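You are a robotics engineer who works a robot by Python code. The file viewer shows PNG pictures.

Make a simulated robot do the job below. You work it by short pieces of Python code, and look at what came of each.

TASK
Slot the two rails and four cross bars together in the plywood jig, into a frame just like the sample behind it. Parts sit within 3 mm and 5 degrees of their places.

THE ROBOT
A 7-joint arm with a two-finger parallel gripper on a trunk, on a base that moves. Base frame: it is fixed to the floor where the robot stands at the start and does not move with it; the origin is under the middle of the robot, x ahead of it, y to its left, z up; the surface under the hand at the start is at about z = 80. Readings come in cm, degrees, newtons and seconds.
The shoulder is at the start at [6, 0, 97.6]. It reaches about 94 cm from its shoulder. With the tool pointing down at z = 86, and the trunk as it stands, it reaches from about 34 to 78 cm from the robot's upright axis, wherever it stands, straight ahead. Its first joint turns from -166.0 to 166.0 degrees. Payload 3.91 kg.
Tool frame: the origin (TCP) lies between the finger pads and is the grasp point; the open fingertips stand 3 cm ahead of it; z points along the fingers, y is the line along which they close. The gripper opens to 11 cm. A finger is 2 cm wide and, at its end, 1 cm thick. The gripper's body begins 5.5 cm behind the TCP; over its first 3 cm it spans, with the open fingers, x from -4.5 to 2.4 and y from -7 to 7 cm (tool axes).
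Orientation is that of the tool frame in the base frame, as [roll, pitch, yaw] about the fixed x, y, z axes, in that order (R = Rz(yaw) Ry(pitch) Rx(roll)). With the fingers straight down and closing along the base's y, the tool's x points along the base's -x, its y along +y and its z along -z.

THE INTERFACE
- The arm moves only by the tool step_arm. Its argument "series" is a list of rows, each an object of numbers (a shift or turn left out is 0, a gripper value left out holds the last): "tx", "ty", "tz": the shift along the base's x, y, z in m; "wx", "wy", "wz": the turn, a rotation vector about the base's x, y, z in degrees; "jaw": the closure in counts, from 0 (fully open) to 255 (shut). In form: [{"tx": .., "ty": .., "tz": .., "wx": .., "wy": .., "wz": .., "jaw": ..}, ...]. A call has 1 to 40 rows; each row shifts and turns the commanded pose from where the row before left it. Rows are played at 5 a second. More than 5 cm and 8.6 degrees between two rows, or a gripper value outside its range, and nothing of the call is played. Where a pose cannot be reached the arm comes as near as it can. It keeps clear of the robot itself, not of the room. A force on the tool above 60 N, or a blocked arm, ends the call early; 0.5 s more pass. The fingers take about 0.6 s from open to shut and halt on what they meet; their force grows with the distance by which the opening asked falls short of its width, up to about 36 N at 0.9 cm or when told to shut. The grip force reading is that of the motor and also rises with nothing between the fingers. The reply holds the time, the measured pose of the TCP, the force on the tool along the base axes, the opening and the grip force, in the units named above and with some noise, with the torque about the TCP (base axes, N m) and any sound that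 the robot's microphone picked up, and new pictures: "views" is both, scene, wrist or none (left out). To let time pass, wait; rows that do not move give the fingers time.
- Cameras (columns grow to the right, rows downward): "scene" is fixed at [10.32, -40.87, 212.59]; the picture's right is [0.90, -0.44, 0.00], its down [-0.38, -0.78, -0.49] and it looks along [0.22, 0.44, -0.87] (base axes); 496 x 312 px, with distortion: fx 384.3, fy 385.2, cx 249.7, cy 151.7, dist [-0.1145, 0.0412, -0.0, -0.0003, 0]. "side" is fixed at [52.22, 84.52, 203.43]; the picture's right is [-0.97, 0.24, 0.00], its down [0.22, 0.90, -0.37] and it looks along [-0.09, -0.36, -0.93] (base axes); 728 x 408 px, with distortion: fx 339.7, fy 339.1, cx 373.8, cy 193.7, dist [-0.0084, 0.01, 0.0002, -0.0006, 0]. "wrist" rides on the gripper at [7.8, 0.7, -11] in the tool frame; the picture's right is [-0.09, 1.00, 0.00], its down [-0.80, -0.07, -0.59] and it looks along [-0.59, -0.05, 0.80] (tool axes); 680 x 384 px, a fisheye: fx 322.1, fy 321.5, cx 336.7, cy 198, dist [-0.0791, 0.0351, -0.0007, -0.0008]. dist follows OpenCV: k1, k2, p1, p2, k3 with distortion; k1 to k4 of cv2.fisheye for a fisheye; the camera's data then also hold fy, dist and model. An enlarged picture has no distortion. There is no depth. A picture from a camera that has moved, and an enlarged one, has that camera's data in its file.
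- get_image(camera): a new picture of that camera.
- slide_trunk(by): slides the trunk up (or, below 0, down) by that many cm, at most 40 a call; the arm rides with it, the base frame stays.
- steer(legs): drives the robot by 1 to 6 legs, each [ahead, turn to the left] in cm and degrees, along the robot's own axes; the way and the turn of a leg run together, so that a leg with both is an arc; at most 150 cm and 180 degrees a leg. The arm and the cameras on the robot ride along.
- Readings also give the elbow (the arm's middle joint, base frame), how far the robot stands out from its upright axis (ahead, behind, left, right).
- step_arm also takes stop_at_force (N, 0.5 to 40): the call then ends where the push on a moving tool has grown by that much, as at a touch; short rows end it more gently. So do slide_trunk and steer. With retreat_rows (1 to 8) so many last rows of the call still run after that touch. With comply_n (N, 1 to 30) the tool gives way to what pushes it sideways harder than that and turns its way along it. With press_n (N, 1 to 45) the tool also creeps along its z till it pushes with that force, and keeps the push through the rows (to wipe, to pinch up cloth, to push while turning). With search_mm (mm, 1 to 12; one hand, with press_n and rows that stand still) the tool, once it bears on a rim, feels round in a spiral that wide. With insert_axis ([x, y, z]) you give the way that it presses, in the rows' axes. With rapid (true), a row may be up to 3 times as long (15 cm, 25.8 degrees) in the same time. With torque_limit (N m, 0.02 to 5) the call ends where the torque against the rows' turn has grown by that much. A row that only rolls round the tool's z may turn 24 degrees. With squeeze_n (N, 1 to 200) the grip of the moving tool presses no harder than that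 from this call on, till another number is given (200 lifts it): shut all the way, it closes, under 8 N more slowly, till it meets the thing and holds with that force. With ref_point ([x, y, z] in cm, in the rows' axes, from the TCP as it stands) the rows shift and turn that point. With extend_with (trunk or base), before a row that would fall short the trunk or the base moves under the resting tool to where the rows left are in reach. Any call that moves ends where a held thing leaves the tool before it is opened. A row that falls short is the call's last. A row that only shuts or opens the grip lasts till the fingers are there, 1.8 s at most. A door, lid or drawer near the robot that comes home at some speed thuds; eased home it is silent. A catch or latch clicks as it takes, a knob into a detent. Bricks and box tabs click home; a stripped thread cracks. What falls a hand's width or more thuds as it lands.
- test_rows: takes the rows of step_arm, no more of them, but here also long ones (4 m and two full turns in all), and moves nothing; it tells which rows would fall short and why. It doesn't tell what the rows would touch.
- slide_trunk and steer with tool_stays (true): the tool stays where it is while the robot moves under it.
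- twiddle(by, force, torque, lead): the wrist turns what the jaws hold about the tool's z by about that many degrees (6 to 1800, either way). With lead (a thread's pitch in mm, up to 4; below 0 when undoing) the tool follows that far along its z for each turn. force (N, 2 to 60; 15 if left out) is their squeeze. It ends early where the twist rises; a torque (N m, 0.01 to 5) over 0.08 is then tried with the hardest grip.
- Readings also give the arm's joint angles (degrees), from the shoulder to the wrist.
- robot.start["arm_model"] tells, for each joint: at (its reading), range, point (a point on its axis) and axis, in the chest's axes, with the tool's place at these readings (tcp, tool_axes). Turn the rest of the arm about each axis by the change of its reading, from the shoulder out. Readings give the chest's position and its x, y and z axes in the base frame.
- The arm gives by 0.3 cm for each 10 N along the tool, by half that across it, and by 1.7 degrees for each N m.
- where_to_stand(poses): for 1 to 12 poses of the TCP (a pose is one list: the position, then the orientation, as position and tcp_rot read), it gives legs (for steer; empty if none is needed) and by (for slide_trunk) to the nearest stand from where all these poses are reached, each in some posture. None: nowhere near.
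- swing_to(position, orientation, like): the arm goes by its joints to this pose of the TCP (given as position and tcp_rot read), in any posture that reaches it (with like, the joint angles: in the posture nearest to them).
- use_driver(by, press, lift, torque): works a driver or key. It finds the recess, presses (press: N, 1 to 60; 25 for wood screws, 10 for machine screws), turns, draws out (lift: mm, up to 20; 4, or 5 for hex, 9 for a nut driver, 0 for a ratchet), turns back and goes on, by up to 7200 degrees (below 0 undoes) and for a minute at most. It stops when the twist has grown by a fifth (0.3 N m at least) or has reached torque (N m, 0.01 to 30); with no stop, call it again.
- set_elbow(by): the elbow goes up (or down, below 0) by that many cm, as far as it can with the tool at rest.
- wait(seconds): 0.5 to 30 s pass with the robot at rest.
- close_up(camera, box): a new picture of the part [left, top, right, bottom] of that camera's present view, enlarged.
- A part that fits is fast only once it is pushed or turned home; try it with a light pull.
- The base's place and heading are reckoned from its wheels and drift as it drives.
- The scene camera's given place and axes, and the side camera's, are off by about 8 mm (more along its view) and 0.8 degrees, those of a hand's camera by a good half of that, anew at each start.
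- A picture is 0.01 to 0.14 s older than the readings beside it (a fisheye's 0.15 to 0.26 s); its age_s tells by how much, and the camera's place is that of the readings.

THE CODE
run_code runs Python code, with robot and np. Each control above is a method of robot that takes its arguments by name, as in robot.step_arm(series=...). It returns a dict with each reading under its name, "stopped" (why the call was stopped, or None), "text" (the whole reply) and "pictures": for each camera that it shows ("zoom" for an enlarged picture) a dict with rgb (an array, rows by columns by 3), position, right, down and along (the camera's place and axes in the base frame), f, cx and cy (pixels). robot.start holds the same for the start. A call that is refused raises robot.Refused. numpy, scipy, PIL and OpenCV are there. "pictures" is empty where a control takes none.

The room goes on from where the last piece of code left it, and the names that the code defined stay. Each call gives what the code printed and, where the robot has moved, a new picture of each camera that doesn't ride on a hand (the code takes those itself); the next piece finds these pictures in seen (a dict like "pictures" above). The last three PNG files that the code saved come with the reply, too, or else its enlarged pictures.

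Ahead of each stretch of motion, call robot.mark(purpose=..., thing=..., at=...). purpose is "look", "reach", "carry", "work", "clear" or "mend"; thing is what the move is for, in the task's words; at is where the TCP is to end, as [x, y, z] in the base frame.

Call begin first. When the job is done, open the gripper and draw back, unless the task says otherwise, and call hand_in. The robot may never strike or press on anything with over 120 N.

Request:
begin()

```text
The code runs in /workdir/runs/start0.
time_s: 0.0
position: [47.8, 2.46, 111.3]
tcp_rot: [180.0, 0.1, -180.0]
contact_force: [0.4, 0.2, 0.4]
moment: [-0.02, 0.04, 0.04]
gripper_width: 10.97
grip_force: 0.1
joint angles: [-10.3, 4.7, -7.5, 96.9, 0.6, 78.4, 2.8]
elbow: [12.9, 0.62, 135.06]
trunk travel left (down, up): [-42.1, 18.9]
robot x, y, heading: [0.01, 0.0, 0.2]
stands out: [52.3, 25.0, 25.9, 25.8]
chest position: [0.07, -0.01, 97.58]
chest axes: [[1.0, 0.0, 0.0], [0.0, 1.0, -0.0001], [0.0, 0.0001, 1.0]]
at 0 s; pictures: scene, side
```

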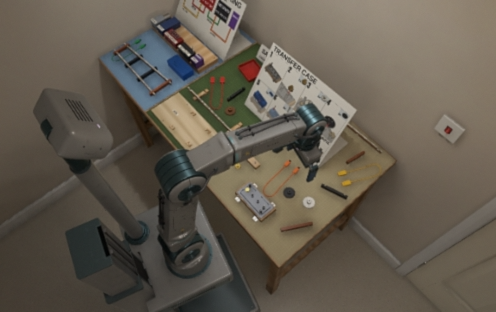

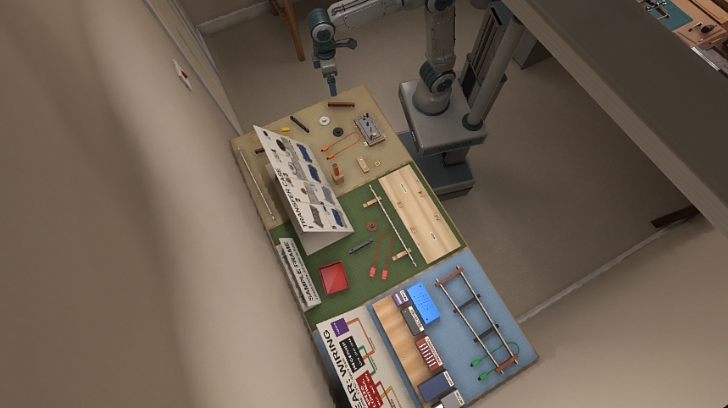

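```python
print(robot.start.keys())
print(robot.start['text'])
print(robot.start['arm_model'])
from PIL import Image
def save(p,name):
    Image.fromarray(np.asarray(p['rgb']).astype(np.uint8)).save(name)
r=robot.close_up(camera='side',box=[220,70,550,408])
print(r.keys()); print(r['text'])
p=r['pictures']['zoom']; print({k:(v if k!='rgb' else v.shape) for k,v in p.items()})
save(p,'a.png')
r=robot.close_up(camera='scene',box=[90,0,400,260])
save(r['pictures']['zoom'],'b.png')
r=robot.get_image(camera='wrist')
p=r['pictures']['wrist']; print({k:(v if k!='rgb' else v.shape) for k,v in p.items()})
save(p,'c.png')
```

```text
dict_keys(['stopped', 'text', 'time_s', 'position', 'tcp_rot', 'contact_force', 'moment', 'gripper_width', 'grip_force', 'joint angles', 'elbow', 'trunk travel left (down, up)', 'robot x, y, heading', 'stands out', 'chest position', 'chest axes', 'pictures', 'arm_model'])
time_s: 0.0
position: [47.8, 2.46, 111.3]
tcp_rot: [180.0, 0.1, -180.0]
contact_force: [0.4, 0.2, 0.4]
moment: [-0.02, 0.04, 0.04]
gripper_width: 10.97
grip_force: 0.1
joint angles: [-10.3, 4.7, -7.5, 96.9, 0.6, 78.4, 2.8]
elbow: [12.9, 0.62, 135.06]
trunk travel left (down, up): [-42.1, 18.9]
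robot x, y, heading: [0.01, 0.0, 0.2]
stands out: [52.3, 25.0, 25.9, 25.8]
chest position: [0.07, -0.01, 97.58]
chest axes: [[1.0, 0.0, 0.0], [0.0, 1.0, -0.0001], [0.0, 0.0001, 1.0]]
{'at': [-10.34, 4.68, -7.47, 96.91, 0.62, 78.45, 2.77], 'range': [[-164.0, 164.0], [-84.0, 118.0], [-147.0, 147.0], [2.0, 147.0], [-164.0, 164.0], [-115.0, 115.0], [-172.0, 172.0]], 'point': [[6.0, -0.01, -15.99], [6.0, -0.01, 0.01], [6.91, 0.16, 11.37], [12.81, 0.73, 37.57], [24.52, 1.34, 39.04], [47.81, 2.47, 34.27], [47.81, 2.47, 27.27]], 'axis': [[0.0, 0.0001, -1.0], [-0.1794, 0.9838, 0.0001], [0.0802, 0.0146, 0.9967], [-0.0505, 0.9987, -0.0105], [0.9786, 0.0474, -0.2002], [-0.0483, 0.9988, 0.0002], [0.0, 0.0002, -1.0]], 'slides': [False, False, False, False, False, False, False], 'tcp': [47.81, 2.47, 13.77], 'tool_axes': [[-1.0, 0.0, 0.0], [0.0, 1.0, 0.0002], [0.0, 0.0002, -1.0]]}
dict_keys(['stopped', 'text', '1.20 times; it has an f, cx and cy of its own', 'pictures'])
1.20 times; it has an f, cx and cy of its own
{'position': array([ 52.22,  84.52, 203.43]), 'right': array([-0.9714,  0.2373,  0.    ]), 'down': array([ 0.2202,  0.9016, -0.3722]), 'along': array([-0.0883, -0.3616, -0.9281]), 'f': 409.3, 'cx': 350.2, 'cy': 149.6, 'age_s': 0.09, 'rgb': (409, 728, 3)}
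{'position': array([ 39.87,   3.06, 122.39]), 'right': array([ 8.770e-02,  9.961e-01, -8.000e-04]), 'down': array([ 0.8009, -0.07  ,  0.5948]), 'along': array([ 0.5924, -0.0528, -0.8039]), 'f': 322.1, 'cx': 336.7, 'cy': 198.0, 'fy': 321.5, 'dist': array([-0.0791,  0.0351, -0.0007, -0.0008]), 'model': 'fisheye', 'age_s': 0.165, 'rgb': (384, 680, 3)}
at 0 s; pictures: a.png, b.png, c.png
```

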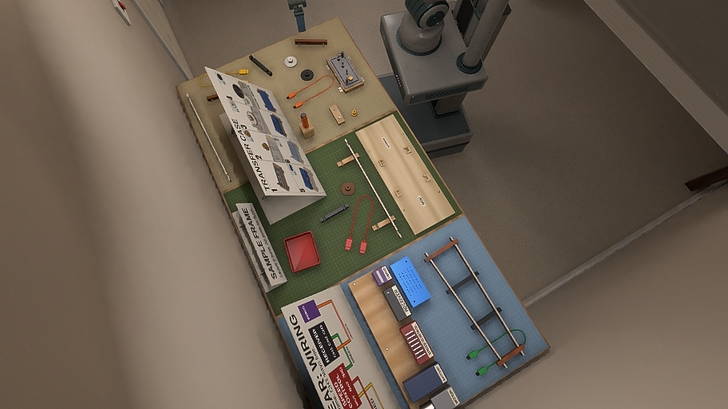

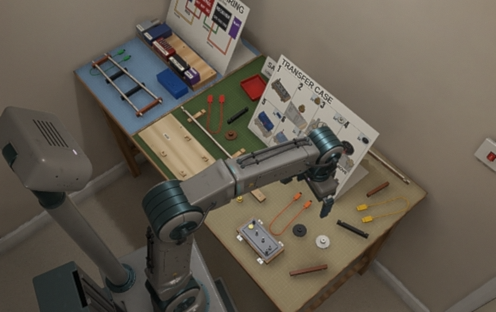

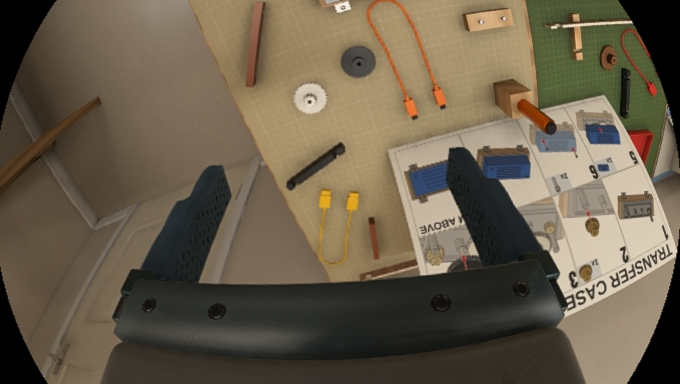

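```python
def cu(cam,box,name):
    r=robot.close_up(camera=cam,box=box); p=r['pictures']['zoom']; save(p,name); print(r['text'],p['f']); return p
pa=cu('side',[340,155,480,275],'a.png')
pb=cu('side',[420,255,540,385],'b.png')
pc=cu('side',[225,85,395,235],'c.png')
```

```text
3.40 times; it has an f, cx and cy of its own 1153.6
3.13 times; it has an f, cx and cy of its own 1063.7
2.72 times; it has an f, cx and cy of its own 922.7
at 0 s; pictures: a.png, b.png, c.png
```

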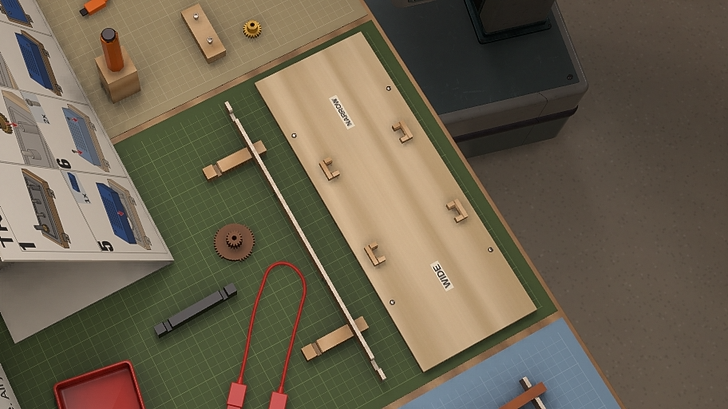

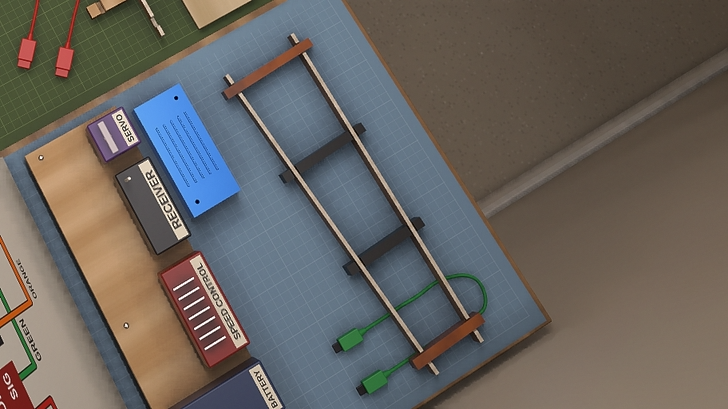

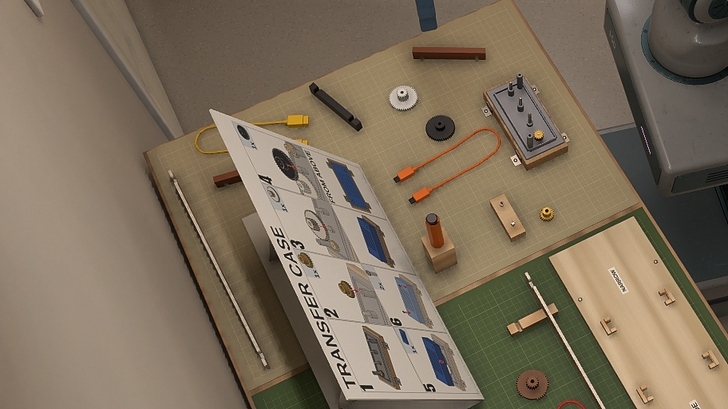

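```python
p=cu('side',[262,232,332,312],'a.png')
Image.open('a.png').rotate(-115,expand=True,resample=Image.BICUBIC).save('a.png')
pb=cu('side',[425,260,505,325],'b.png')
pc=cu('side',[455,315,535,380],'c.png')
```

```text
5.09 times; it has an f, cx and cy of its own 1729.2
6.25 times; it has an f, cx and cy of its own 2124.5
6.26 times; it has an f, cx and cy of its own 2127.3
at 0 s; pictures: a.png, b.png, c.png
```

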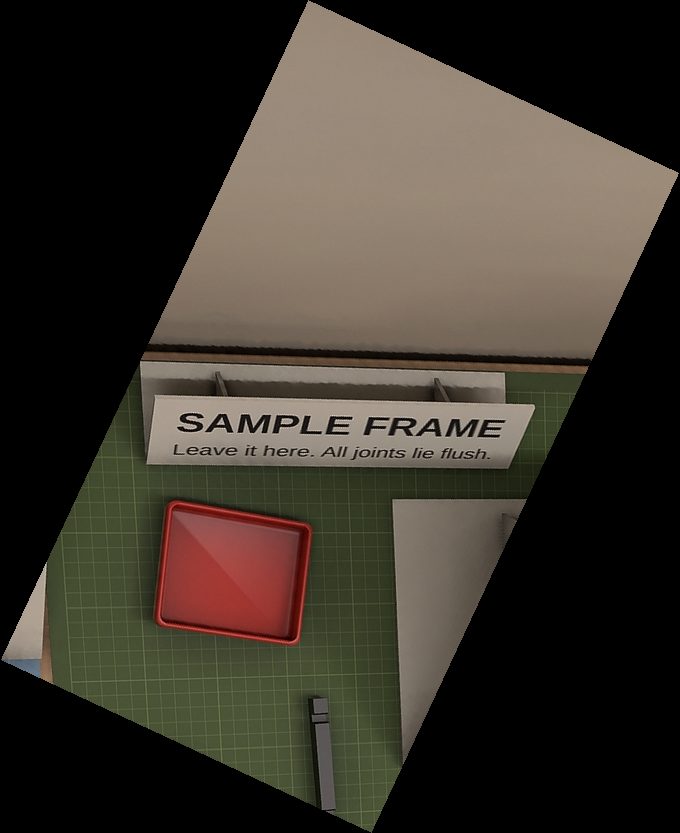

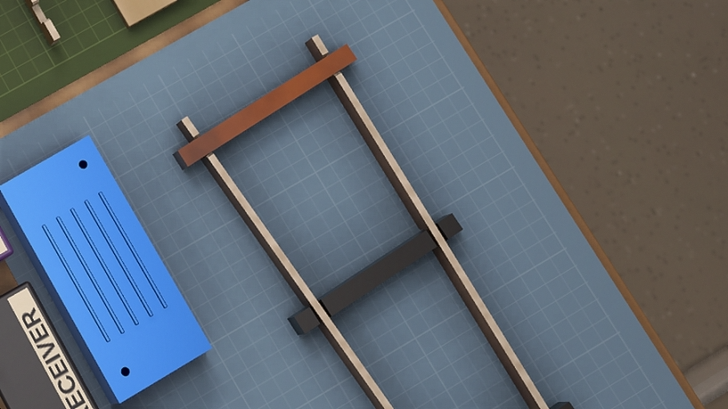

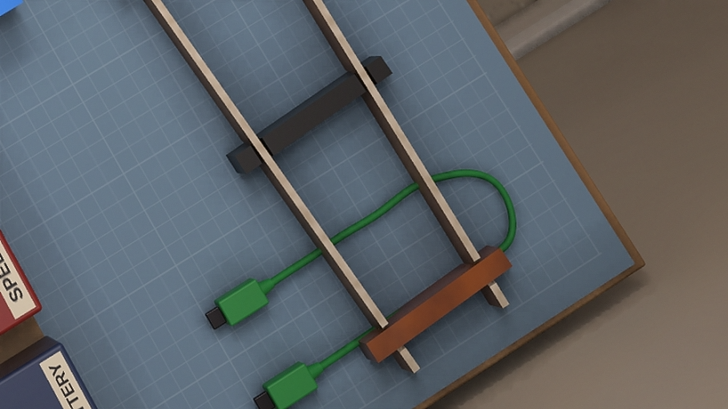

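```python
pa=cu('side',[385,178,450,243],'a.png')
pb=cu('side',[338,178,403,243],'b.png')
pc=cu('side',[345,222,420,280],'c.png')
```

```text
6.27 times; it has an f, cx and cy of its own 2130.0
6.28 times; it has an f, cx and cy of its own 2132.8
7.03 times; it has an f, cx and cy of its own 2388.2
at 0 s; pictures: a.png, b.png, c.png
```

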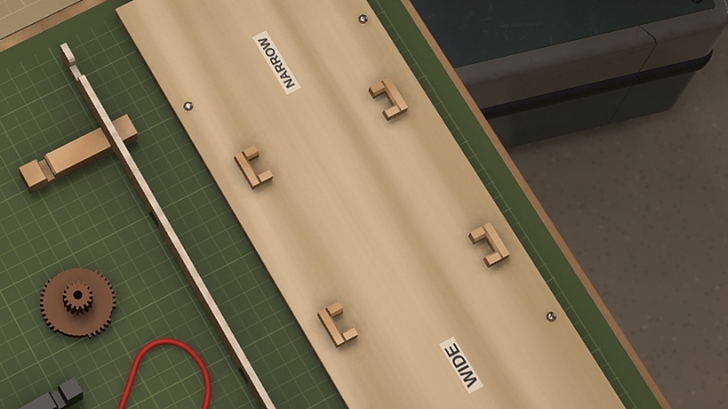

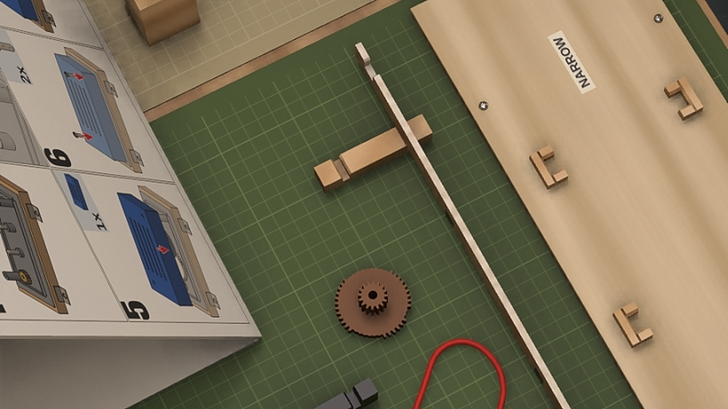

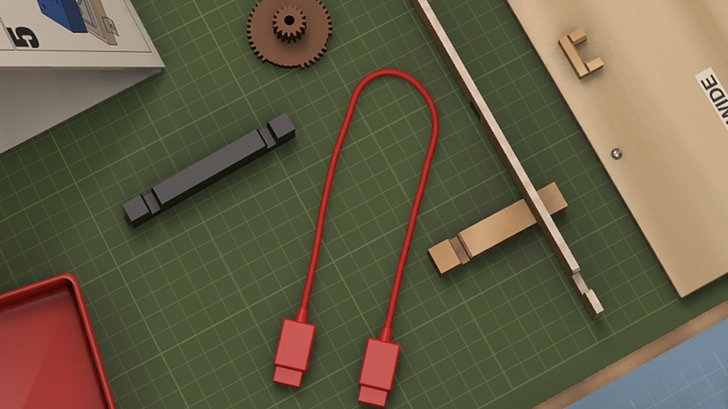

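```python
pa=cu('side',[280,85,365,145],'a.png')
pb=cu('side',[225,130,290,195],'b.png')
pc=cu('side',[235,170,300,235],'c.png')
```

```text
6.78 times; it has an f, cx and cy of its own 2304.1
6.27 times; it has an f, cx and cy of its own 2130.0
6.27 times; it has an f, cx and cy of its own 2130.0
at 0 s; pictures: a.png, b.png, c.png
```

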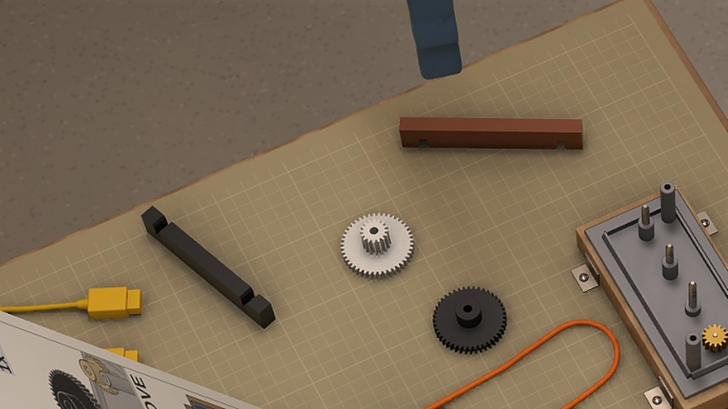

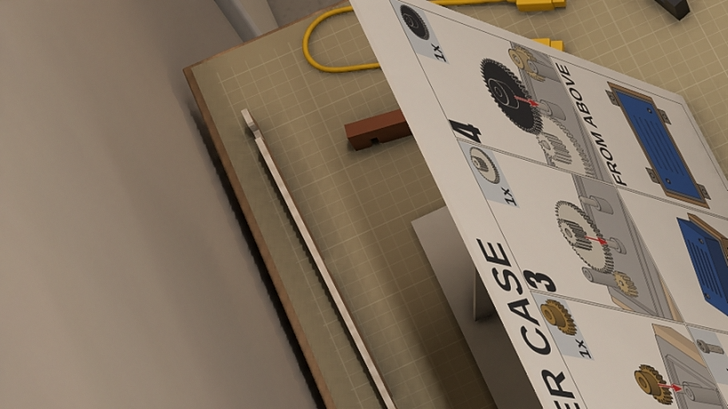

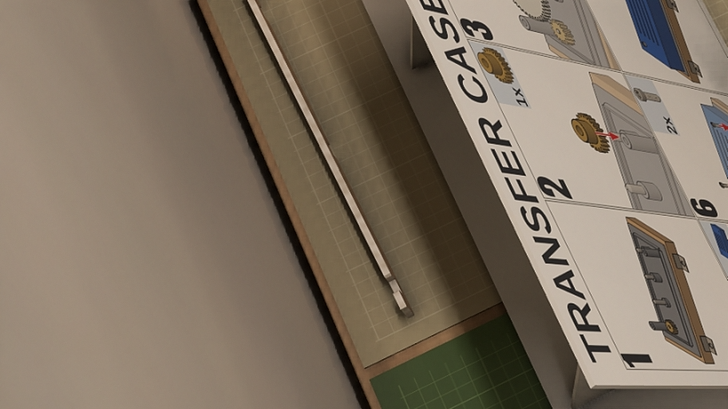

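```python
pa=cu('scene',[270,175,355,240],'a.png')
pb=cu('scene',[325,115,400,175],'b.png')
pc=cu('scene',[145,80,250,155],'c.png')
```

```text
4.71 times; it has an f, cx and cy of its own 1809.7
5.11 times; it has an f, cx and cy of its own 1964.8
4.11 times; it has an f, cx and cy of its own 1580.8
at 0 s; pictures: a.png, b.png, c.png
```

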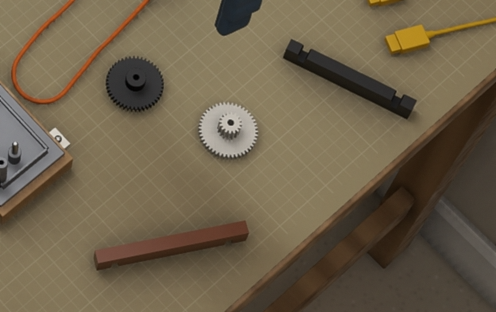

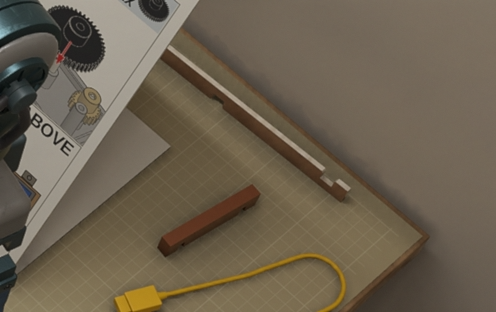

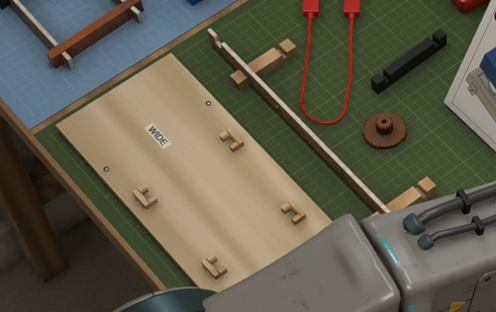

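```python
import cv2
from scipy.spatial.transform import Rotation as Rot
from scipy.optimize import least_squares
np.set_printoptions(precision=3,suppress=True,linewidth=150)
def camR(p):
    R=np.array([p['right'],p['down'],p['along']],float).T
    u,s,vt=np.linalg.svd(R); return u@vt
def proj(p,X):
    X=np.atleast_2d(np.asarray(X,float)); c=(X-p['position'])@camR(p)
    f=p['f']; fy=p.get('fy',f)
    if p.get('model')=='fisheye':
        r=np.hypot(c[:,0],c[:,1]); th=np.arctan2(r,c[:,2]); k=p['dist']
        td=th*(1+k[0]*th**2+k[1]*th**4+k[2]*th**6+k[3]*th**8); s=td/np.maximum(r,1e-9)
        x=c[:,0]*s;y=c[:,1]*s
    else:
        x=c[:,0]/c[:,2];y=c[:,1]/c[:,2]
        if 'dist' in p:
            k1,k2,p1,p2,k3=p['dist']; r2=x*x+y*y; d=1+k1*r2+k2*r2**2+k3*r2**3
            x,y=x*d+2*p1*x*y+p2*(r2+2*x*x), y*d+p1*(r2+2*y*y)+2*p2*x*y
    return np.stack([f*x+p['cx'],fy*y+p['cy']],1)
def ray(p,uv):
    uv=np.atleast_2d(np.asarray(uv,float)); f=p['f']; fy=p.get('fy',f)
    K=np.array([[f,0,p['cx']],[0,fy,p['cy']],[0,0,1.]])
    if p.get('model')=='fisheye':
        x=(uv[:,0]-p['cx'])/f;y=(uv[:,1]-p['cy'])/fy; td=np.hypot(x,y); th=td.copy(); k=p['dist']
        for i in range(30): th=td/(1+k[0]*th**2+k[1]*th**4+k[2]*th**6+k[3]*th**8)
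        s=np.sin(th)/np.maximum(td,1e-9); d=np.stack([x*s,y*s,np.cos(th)],1)
    else:
        if 'dist' in p: n=cv2.undistortPoints(uv.reshape(-1,1,2),K,np.array(p['dist'],float)).reshape(-1,2)
        else: n=(uv-[p['cx'],p['cy']])/[f,fy]
        d=np.c_[n,np.ones(len(n))]
    d=d@camR(p).T
    return d/np.linalg.norm(d,axis=1,keepdims=True)
def onz(p,uv,z):
    d=ray(p,uv); t=(z-p['position'][2])/d[:,2]; return p['position']+d*t[:,None]
def tri(obs):
    A=np.zeros((3,3));b=np.zeros(3)
    for p,uv in obs:
        d=ray(p,uv)[0]; M=np.eye(3)-np.outer(d,d); A+=M; b+=M@p['position']
    X=np.linalg.solve(A,b)
    return X,[float(np.linalg.norm(np.cross(X-p['position'],ray(p,uv)[0])).round(2)) for p,uv in obs]
def ortho(p,c,w,h,z,ppc,ang=0,grid=5):
    # picture: up = direction ang (deg from +x), right = ang-90
    a=np.radians(ang); up=np.array([np.cos(a),np.sin(a)]); rt=np.array([np.sin(a),-np.cos(a)])
    W=int(w*ppc);H=int(h*ppc)
    jj,ii=np.meshgrid(np.arange(W),np.arange(H))
    XY=np.array(c[:2])+((jj-W/2)/ppc)[...,None]*rt-((ii-H/2)/ppc)[...,None]*up
    uv=proj(p,np.c_[XY.reshape(-1,2),np.full(W*H,z)]).reshape(H,W,2).astype(np.float32)
    return cv2.remap(np.asarray(p['rgb']).astype(np.uint8),uv[...,0],uv[...,1],cv2.INTER_CUBIC)
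def gridon(im,c,ppc,step=10):
    im=im.copy();H,W=im.shape[:2]
    for x in np.arange(-200,200,step):
        i=int(round(H/2-(x-c[0])*ppc))
        if 0<=i<H: cv2.line(im,(0,i),(W,i),(0,255,255),1); cv2.putText(im,'x%g'%x,(2,i-2),0,0.4,(255,255,0),1)
        j=int(round(W/2-(x-c[1])*ppc))
        if 0<=j<W: cv2.line(im,(j,0),(j,H),(0,255,255),1); cv2.putText(im,'y%g'%x,(j+2,12),0,0.4,(255,255,0),1)
    return im
def sv(im,n): Image.fromarray(im).save(n)
ps=robot.close_up(camera='side',box=[220,70,550,408])['pictures']['zoom']
pn=robot.close_up(camera='scene',box=[90,0,400,260])['pictures']['zoom']
pw0=robot.get_image(camera='wrist')['pictures']['wrist']
c=[40,50]
sv(gridon(ortho(ps,c,170,130,80,6),c,6),'a.png')
sv(gridon(ortho(pn,c,170,130,80,6),c,6),'b.png')
sv(gridon(ortho(pw0,c,170,130,80,6),c,6),'c.png')
```

```text
at 0 s; pictures: a.png, b.png, c.png
```

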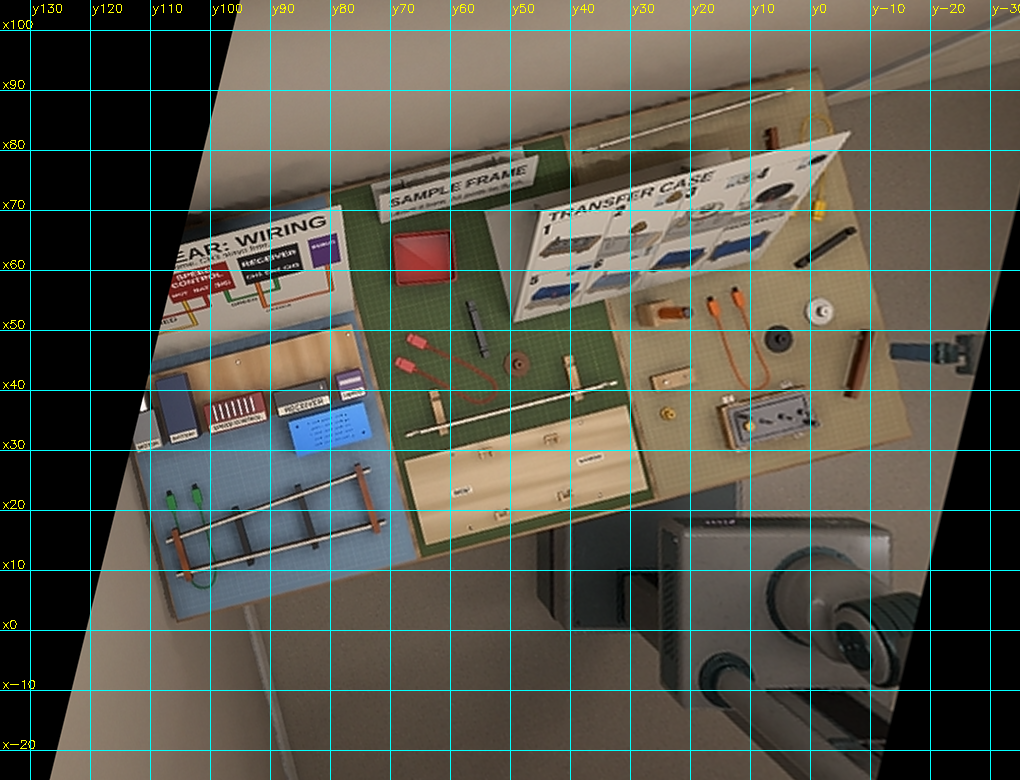

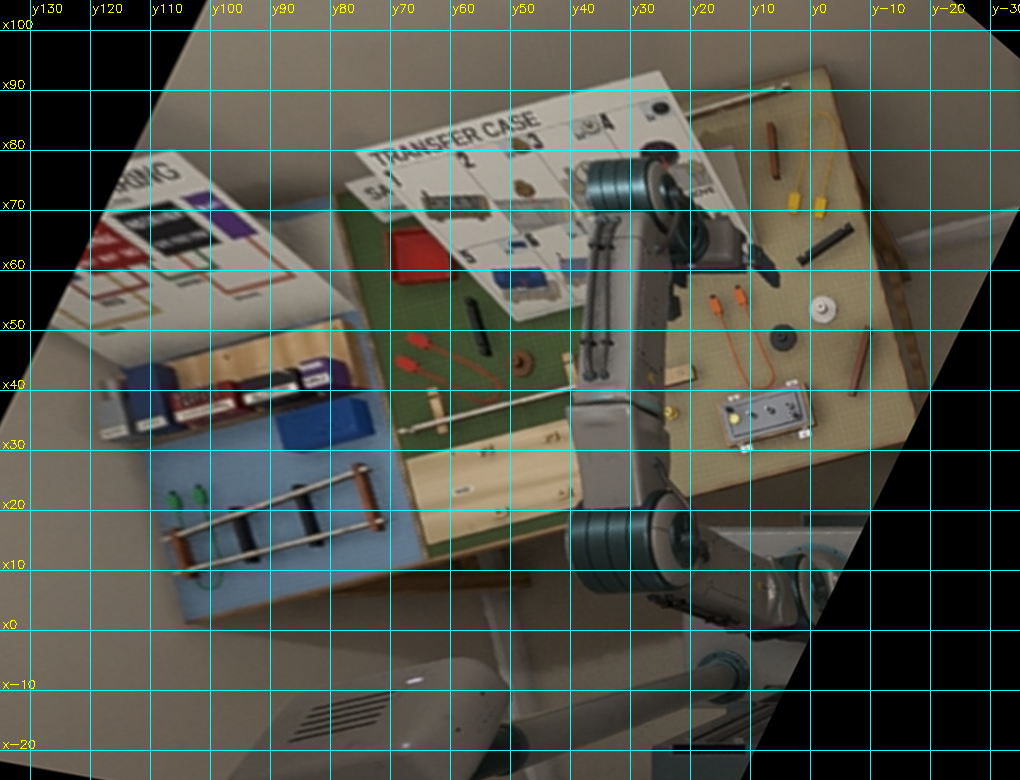

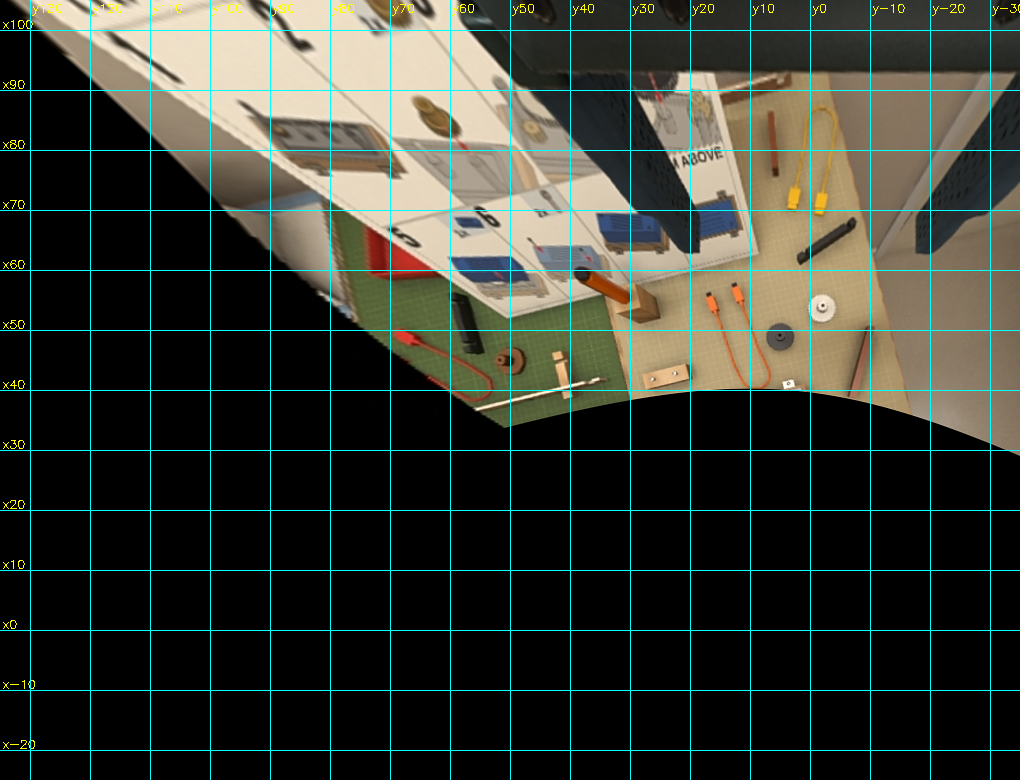

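```python
CAM={k:robot.get_image(camera=k)['pictures'][k] for k in ['side','scene']}
print({k:(v if k!='rgb' else v.shape) for k,v in CAM['side'].items()})
def zoomat(cam,X,mag=6):
    p=CAM[cam]; u,v=proj(p,X)[0]; H,W=p['rgb'].shape[:2]; w=W/mag/2; h=H/mag/2
    box=[max(0,u-w),max(0,v-h),min(W,u+w),min(H,v+h)]
    return robot.close_up(camera=cam,box=[int(round(b)) for b in box])['pictures']['zoom']
CORR={'side':(np.eye(3),np.zeros(3)),'scene':(np.eye(3),np.zeros(3))}
def fix(p,cam):
    R,t=CORR[cam]; q=dict(p); M=R@camR(p)
    q['right'],q['down'],q['along']=M[:,0],M[:,1],M[:,2]; q['position']=p['position']+t; return q
def mosaic(cam,c,w,h,z,ppc,ang=0,step=14,mag=6):
    a=np.radians(ang); up=np.array([np.cos(a),np.sin(a)]); rt=np.array([np.sin(a),-np.cos(a)])
    acc=0;ws=0
    nx=max(1,int(np.ceil(w/step)));ny=max(1,int(np.ceil(h/step)))
    for i in range(nx):
        for j in range(ny):
            X=np.array(c[:2])+rt*((i+.5)/nx-.5)*w+up*((j+.5)/ny-.5)*h
            p=fix(zoomat(cam,[*X,z],mag),cam); im=ortho(p,c,w,h,z,ppc,ang).astype(float)
            q=dict(p); H,W=p['rgb'].shape[:2]
            m=np.minimum.outer(np.minimum(np.arange(H),np.arange(H)[::-1]),np.minimum(np.arange(W),np.arange(W)[::-1])); q['rgb']=np.clip((m-3)*4,0,255)
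            wt=ortho(q,c,w,h,z,ppc,ang).astype(float)[...,None]
            acc=acc+im*wt; ws=ws+wt
    return (acc/np.maximum(ws,1e-6)).astype(np.uint8)
sv(mosaic('side',[17.5,89.3],42,20,82,30,13.8),'a.png')
sv(mosaic('side',[32,49],42,32,81.5,30,13.8),'b.png')
sv(mosaic('scene',[17.5,89.3],42,20,82,30,13.8),'c.png')
```

```text
{'position': array([ 52.22,  84.52, 203.43]), 'right': array([-0.971,  0.237,  0.   ]), 'down': array([ 0.22 ,  0.902, -0.372]), 'along': array([-0.088, -0.362, -0.928]), 'f': 339.7, 'cx': 373.8, 'cy': 193.7, 'fy': 339.1, 'dist': array([-0.008,  0.01 ,  0.   , -0.001,  0.   ]), 'model': 'radial', 'age_s': 0.09, 'rgb': (408, 728, 3)}
at 0 s; pictures: a.png, b.png, c.png
```

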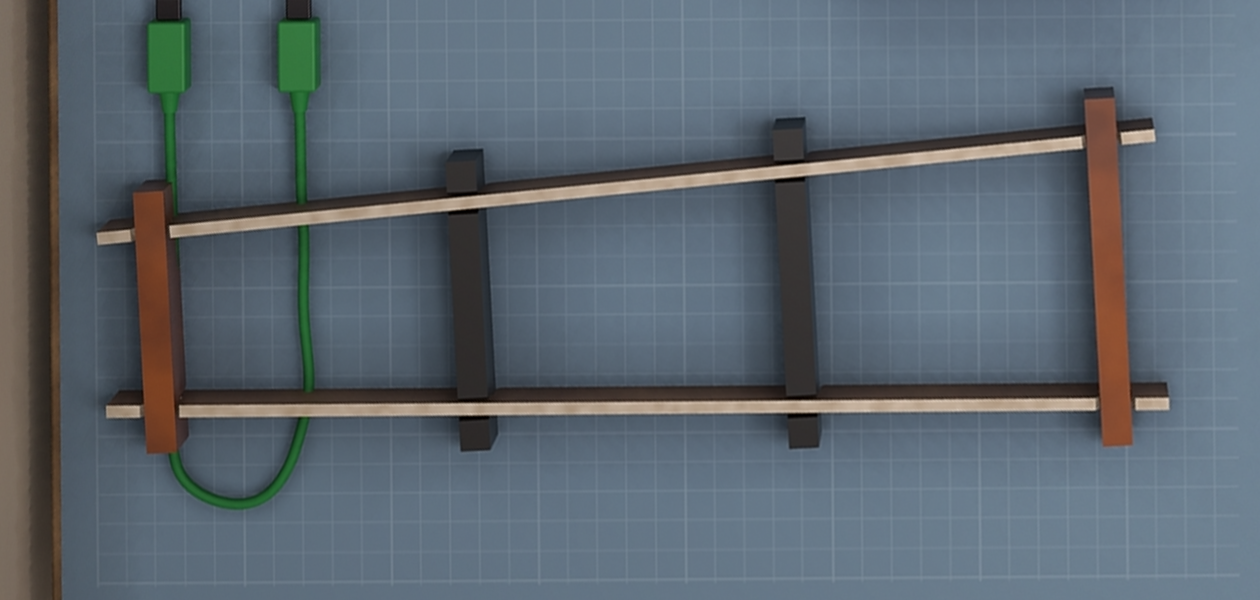

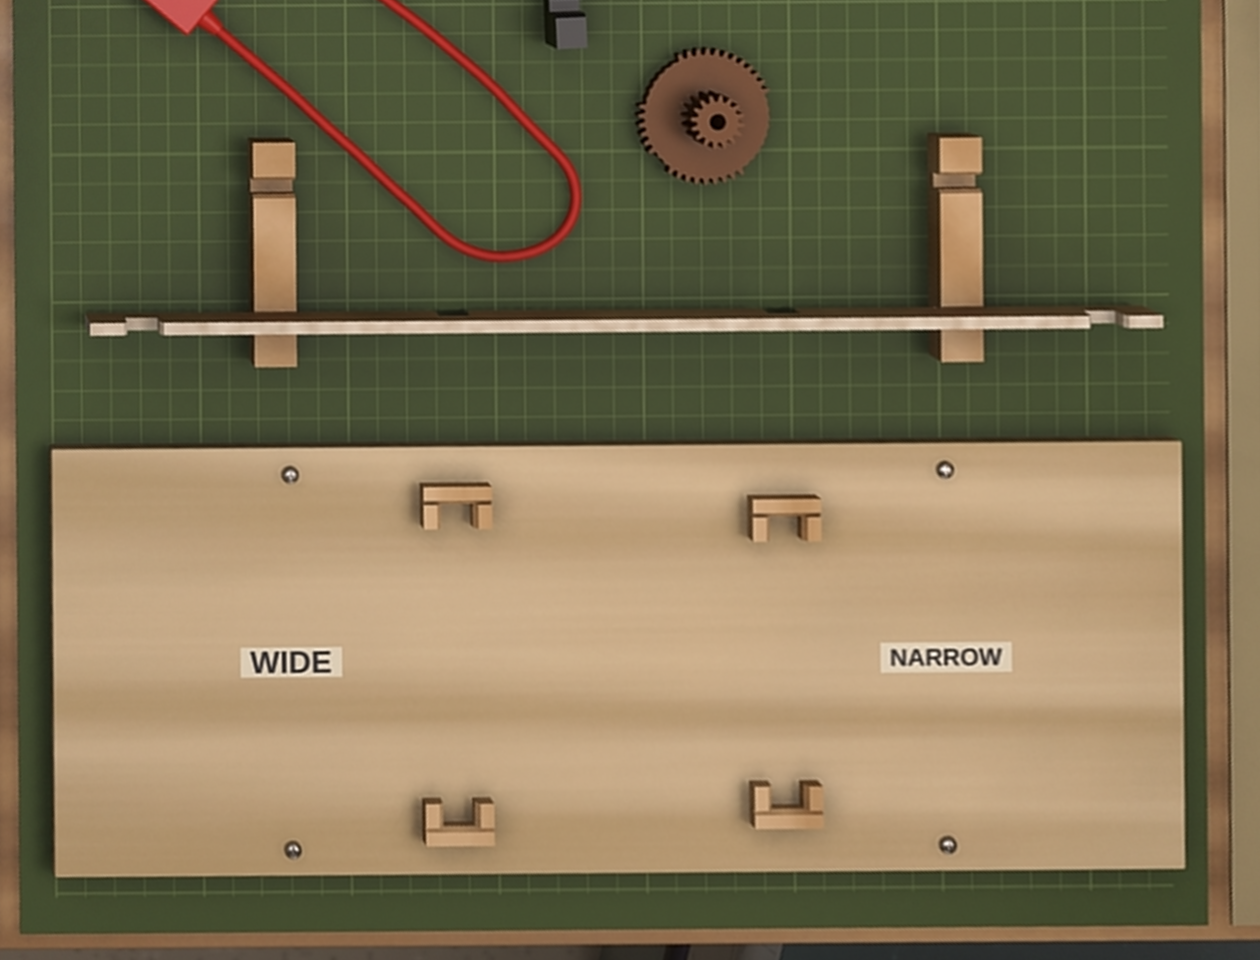

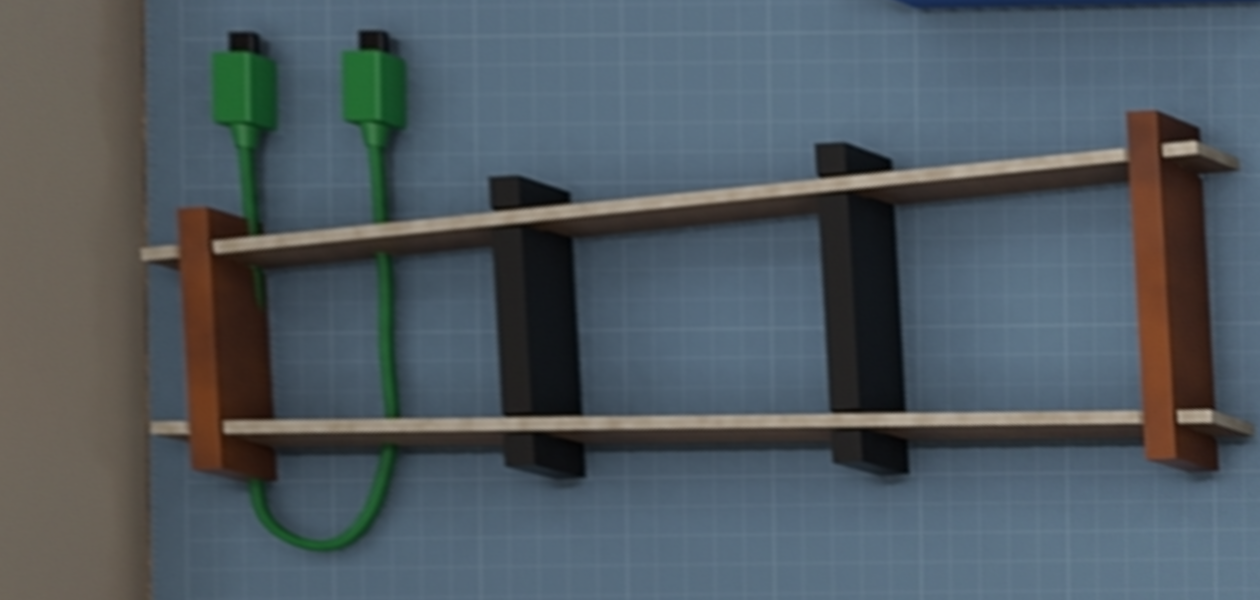

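```python
def pair(c,w,h,z,ppc,ang):
    return np.hstack([mosaic('side',c,w,h,z,ppc,ang),mosaic('scene',c,w,h,z,ppc,ang)])
sv(np.hstack([pair([50.3,55.6],6,14,81.6,50,13.8),pair([64,-2.3],6,14,81.6,50,-55)]),'a.png')
sv(np.hstack([pair([44.5,-7.5],6,14,81.6,50,-15),pair([79.5,6],6,14,81.6,50,5)]),'b.png')
sv(np.vstack([mosaic('side',[84,20.5],50,16,81.6,25,13.8),mosaic('scene',[84,20.5],50,16,81.6,25,13.8)]),'c.png')
```

```text
at 0 s; pictures: a.png, b.png, c.png
```

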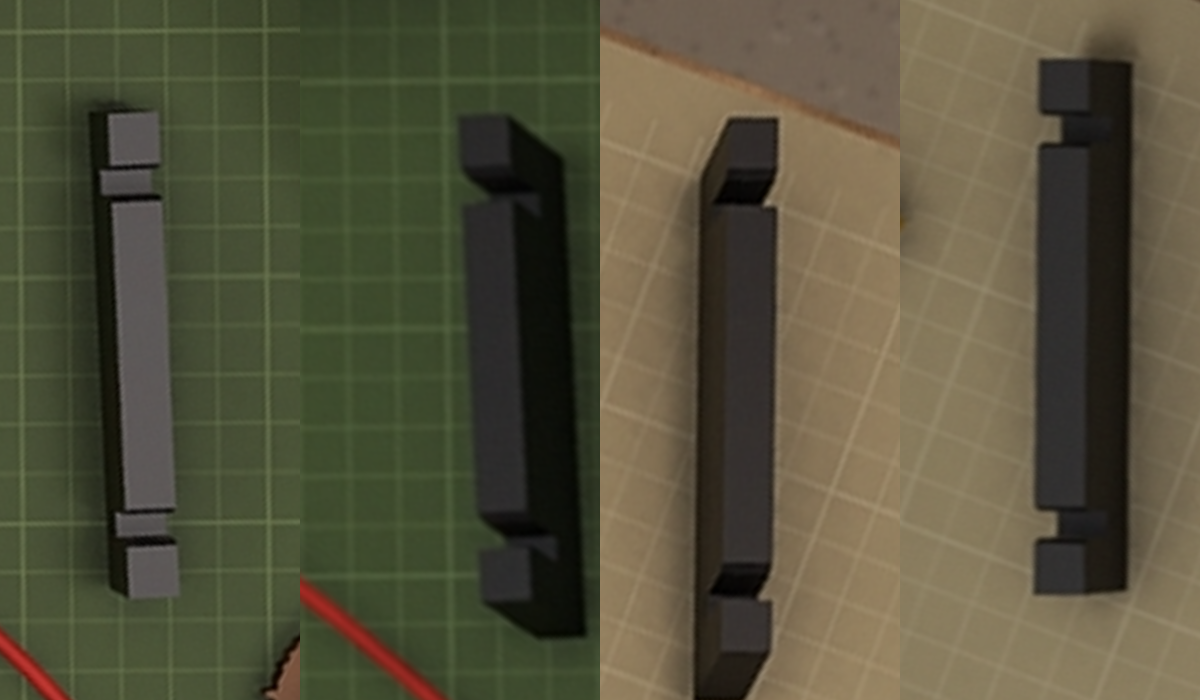

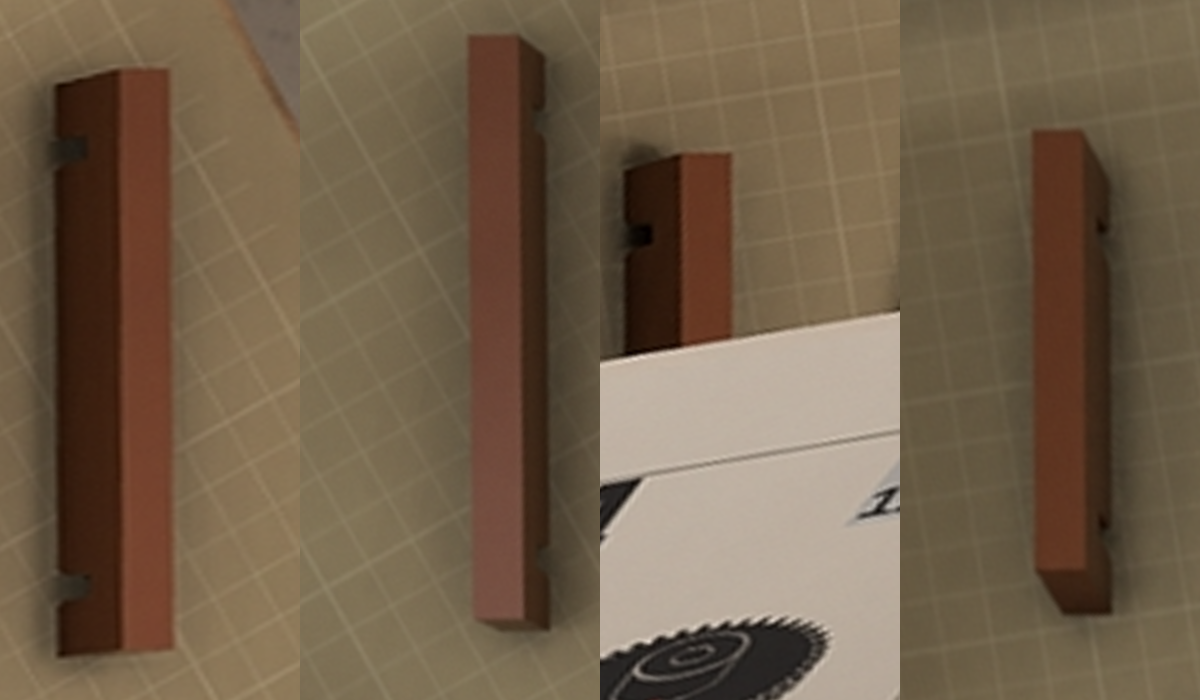

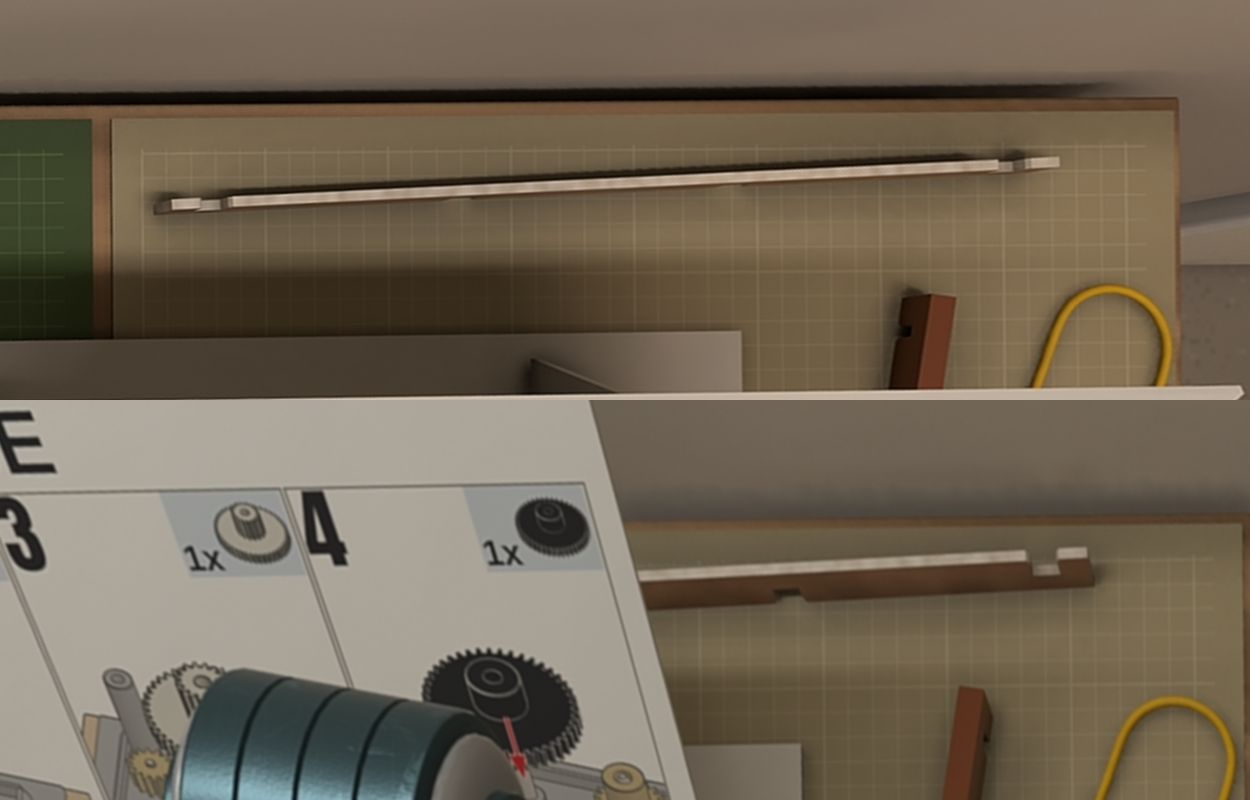

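```python
pa=cu('side',[235,110,375,270],'a.png')
pb=cu('scene',[235,35,405,185],'b.png')
pc=cu('side',[285,0,385,105],'c.png')
```

```text
2.55 times; it has an f, cx and cy of its own 865.5
2.03 times; it has an f, cx and cy of its own 779.2
3.87 times; it has an f, cx and cy of its own 1316.1
at 0 s; pictures: a.png, b.png, c.png
```

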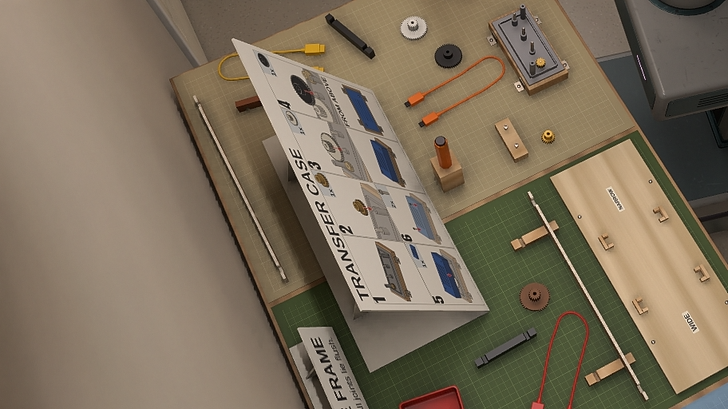

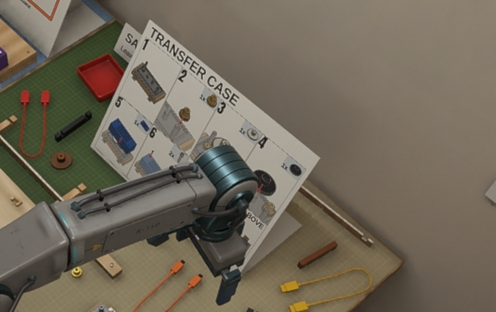

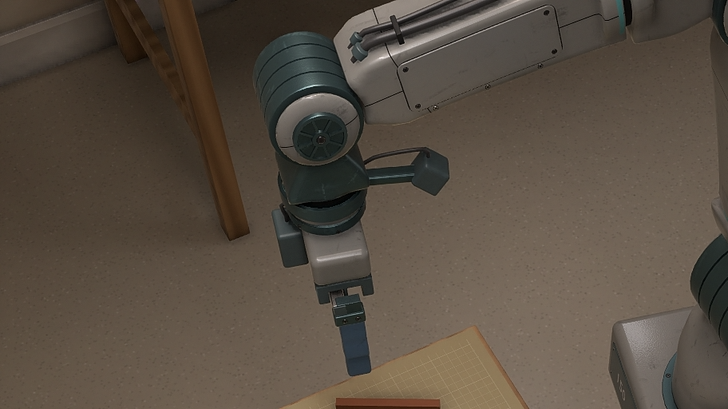

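```python
A0=np.radians(14.0)
U=np.array([np.cos(A0),np.sin(A0),0]);V=np.array([-np.sin(A0),np.cos(A0),0]);Z=np.array([0,0,1.])
def uvz(X): X=np.asarray(X,float); return np.stack([X@U,X@V,X@Z],-1)
def xyz(q): q=np.asarray(q,float); return q[...,0:1]*U+q[...,1:2]*V+q[...,2:3]*Z
for n,a,b in [('top right',(232,38),(320,158)),('top left',(360,311),(150,20)),('bot left',(489,310),(91,146)),('table corner',(168,78),(403,260))]:
    X,e=tri([(pa,a),(pb,b)]); print(n,X,uvz(X),e)
X,e=tri([(pa,(441,140)),(pw0,(551,128))]); print('driver top',X,uvz(X),e)
pd=cu('scene',[330,170,450,290],'a.png')
pe=cu('side',[170,10,270,150],'b.png')
pf=cu('scene',[20,70,350,312],'c.png')
```

```text
top right [ 76.829  12.287 105.766] [ 77.519  -6.664 105.766] [0.33, 0.33]
top left [ 66.31   53.218 105.519] [ 77.215  35.595 105.519] [0.19, 0.19]
bot left [51.594 49.246 79.489] [61.975 35.302 79.489] [0.32, 0.32]
table corner [94.402 -1.952 79.233] [ 91.125 -24.732  79.233] [0.2, 0.2]
driver top [52.943 27.22  93.305] [57.955 13.603 93.305] [0.33, 0.33]
2.48 times; it has an f, cx and cy of its own 952.5
2.91 times; it has an f, cx and cy of its own 987.8
1.23 times; it has an f, cx and cy of its own 471.7
at 0 s; pictures: a.png, b.png, c.png
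```

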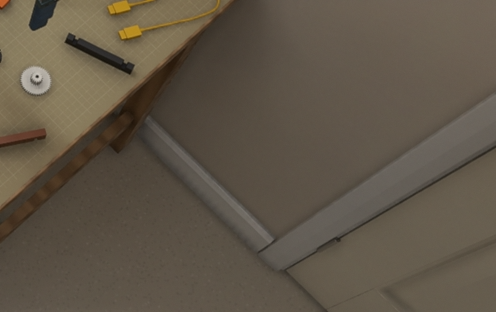

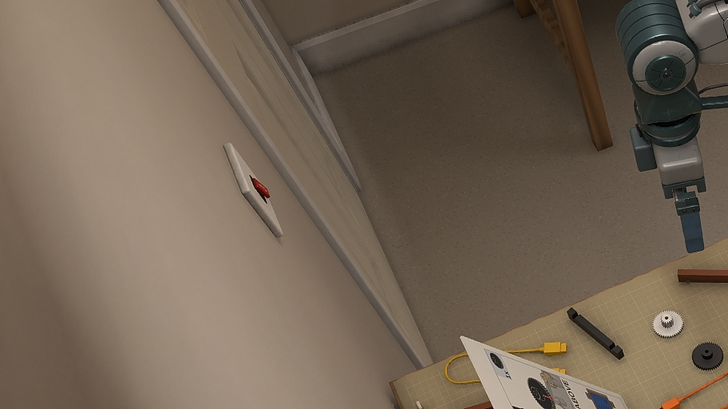

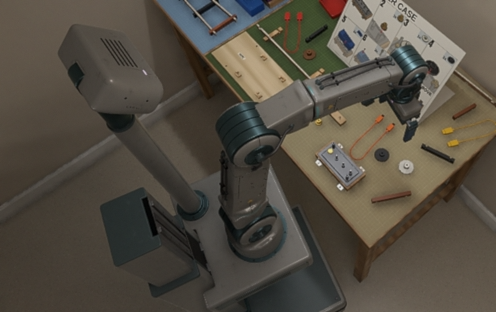

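```python
print(uvz(onz(pd,[(143,137),(260,254),(284,271)],0)))
pg=cu('scene',[425,105,475,150],'a.png')
ph=cu('side',[165,50,205,100],'b.png')
print(uvz(onz(pf,[(345,305),(307,225),(362,281)],0)))
def Rtool(yaw):  # fingers down; yaw 0 = start orientation (camera toward -x, closing along y)
    return Rot.from_euler('z',yaw,degrees=True).as_matrix()@np.diag([-1.,1,-1])
def rpy(R): return Rot.from_matrix(R).as_euler('xyz',degrees=True)
for n,P,yaw in [('longblack',[64,-2.3,83.5],-55),('shortblack',[50.3,55.6,83.5],16),('shortbrown',[79.5,6,83.5],5),('rail2',[85,20.5,83.5],106),('rail2b',[85,20.5,83.5],-74),('jig',[25.5,47.3,84],104),('jigb',[25.5,47.3,84],-76)]:
    r=robot.where_to_stand(poses=[[*P,*map(float,rpy(Rtool(yaw)))]]); print(n,r['text'])
```

```text
[[ 91.618 -24.724   0.   ]
 [ 91.479 -59.105   0.   ]
 [ 92.618 -64.736   0.   ]]
6.66 times; it has an f, cx and cy of its own 2561.2
8.15 times; it has an f, cx and cy of its own 2768.0
[[ 19.56  -26.581   0.   ]
 [ 28.257   9.897   0.   ]
 [ 31.322 -24.048   0.   ]]
longblack legs: []
by: 0.0
shortblack legs: [[0.0, -90.0], [-22.5, 0.0], [0.0, 90.0]]
by: -10.0
shortbrown legs: [[0.0, 33.7], [27.04, 0.0], [0.0, -18.7]]
by: -20.0
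rail2 legs: [[0.0, 33.7], [27.04, 0.0], [0.0, -18.7]]
by: -20.0
rail2b legs: [[0.0, 33.7], [27.04, 0.0], [0.0, -18.7]]
by: -20.0
jig legs: []
by: 0.0
jigb legs: []
by: 0.0
at 0 s; pictures: scene, side, a.png, b.png
```

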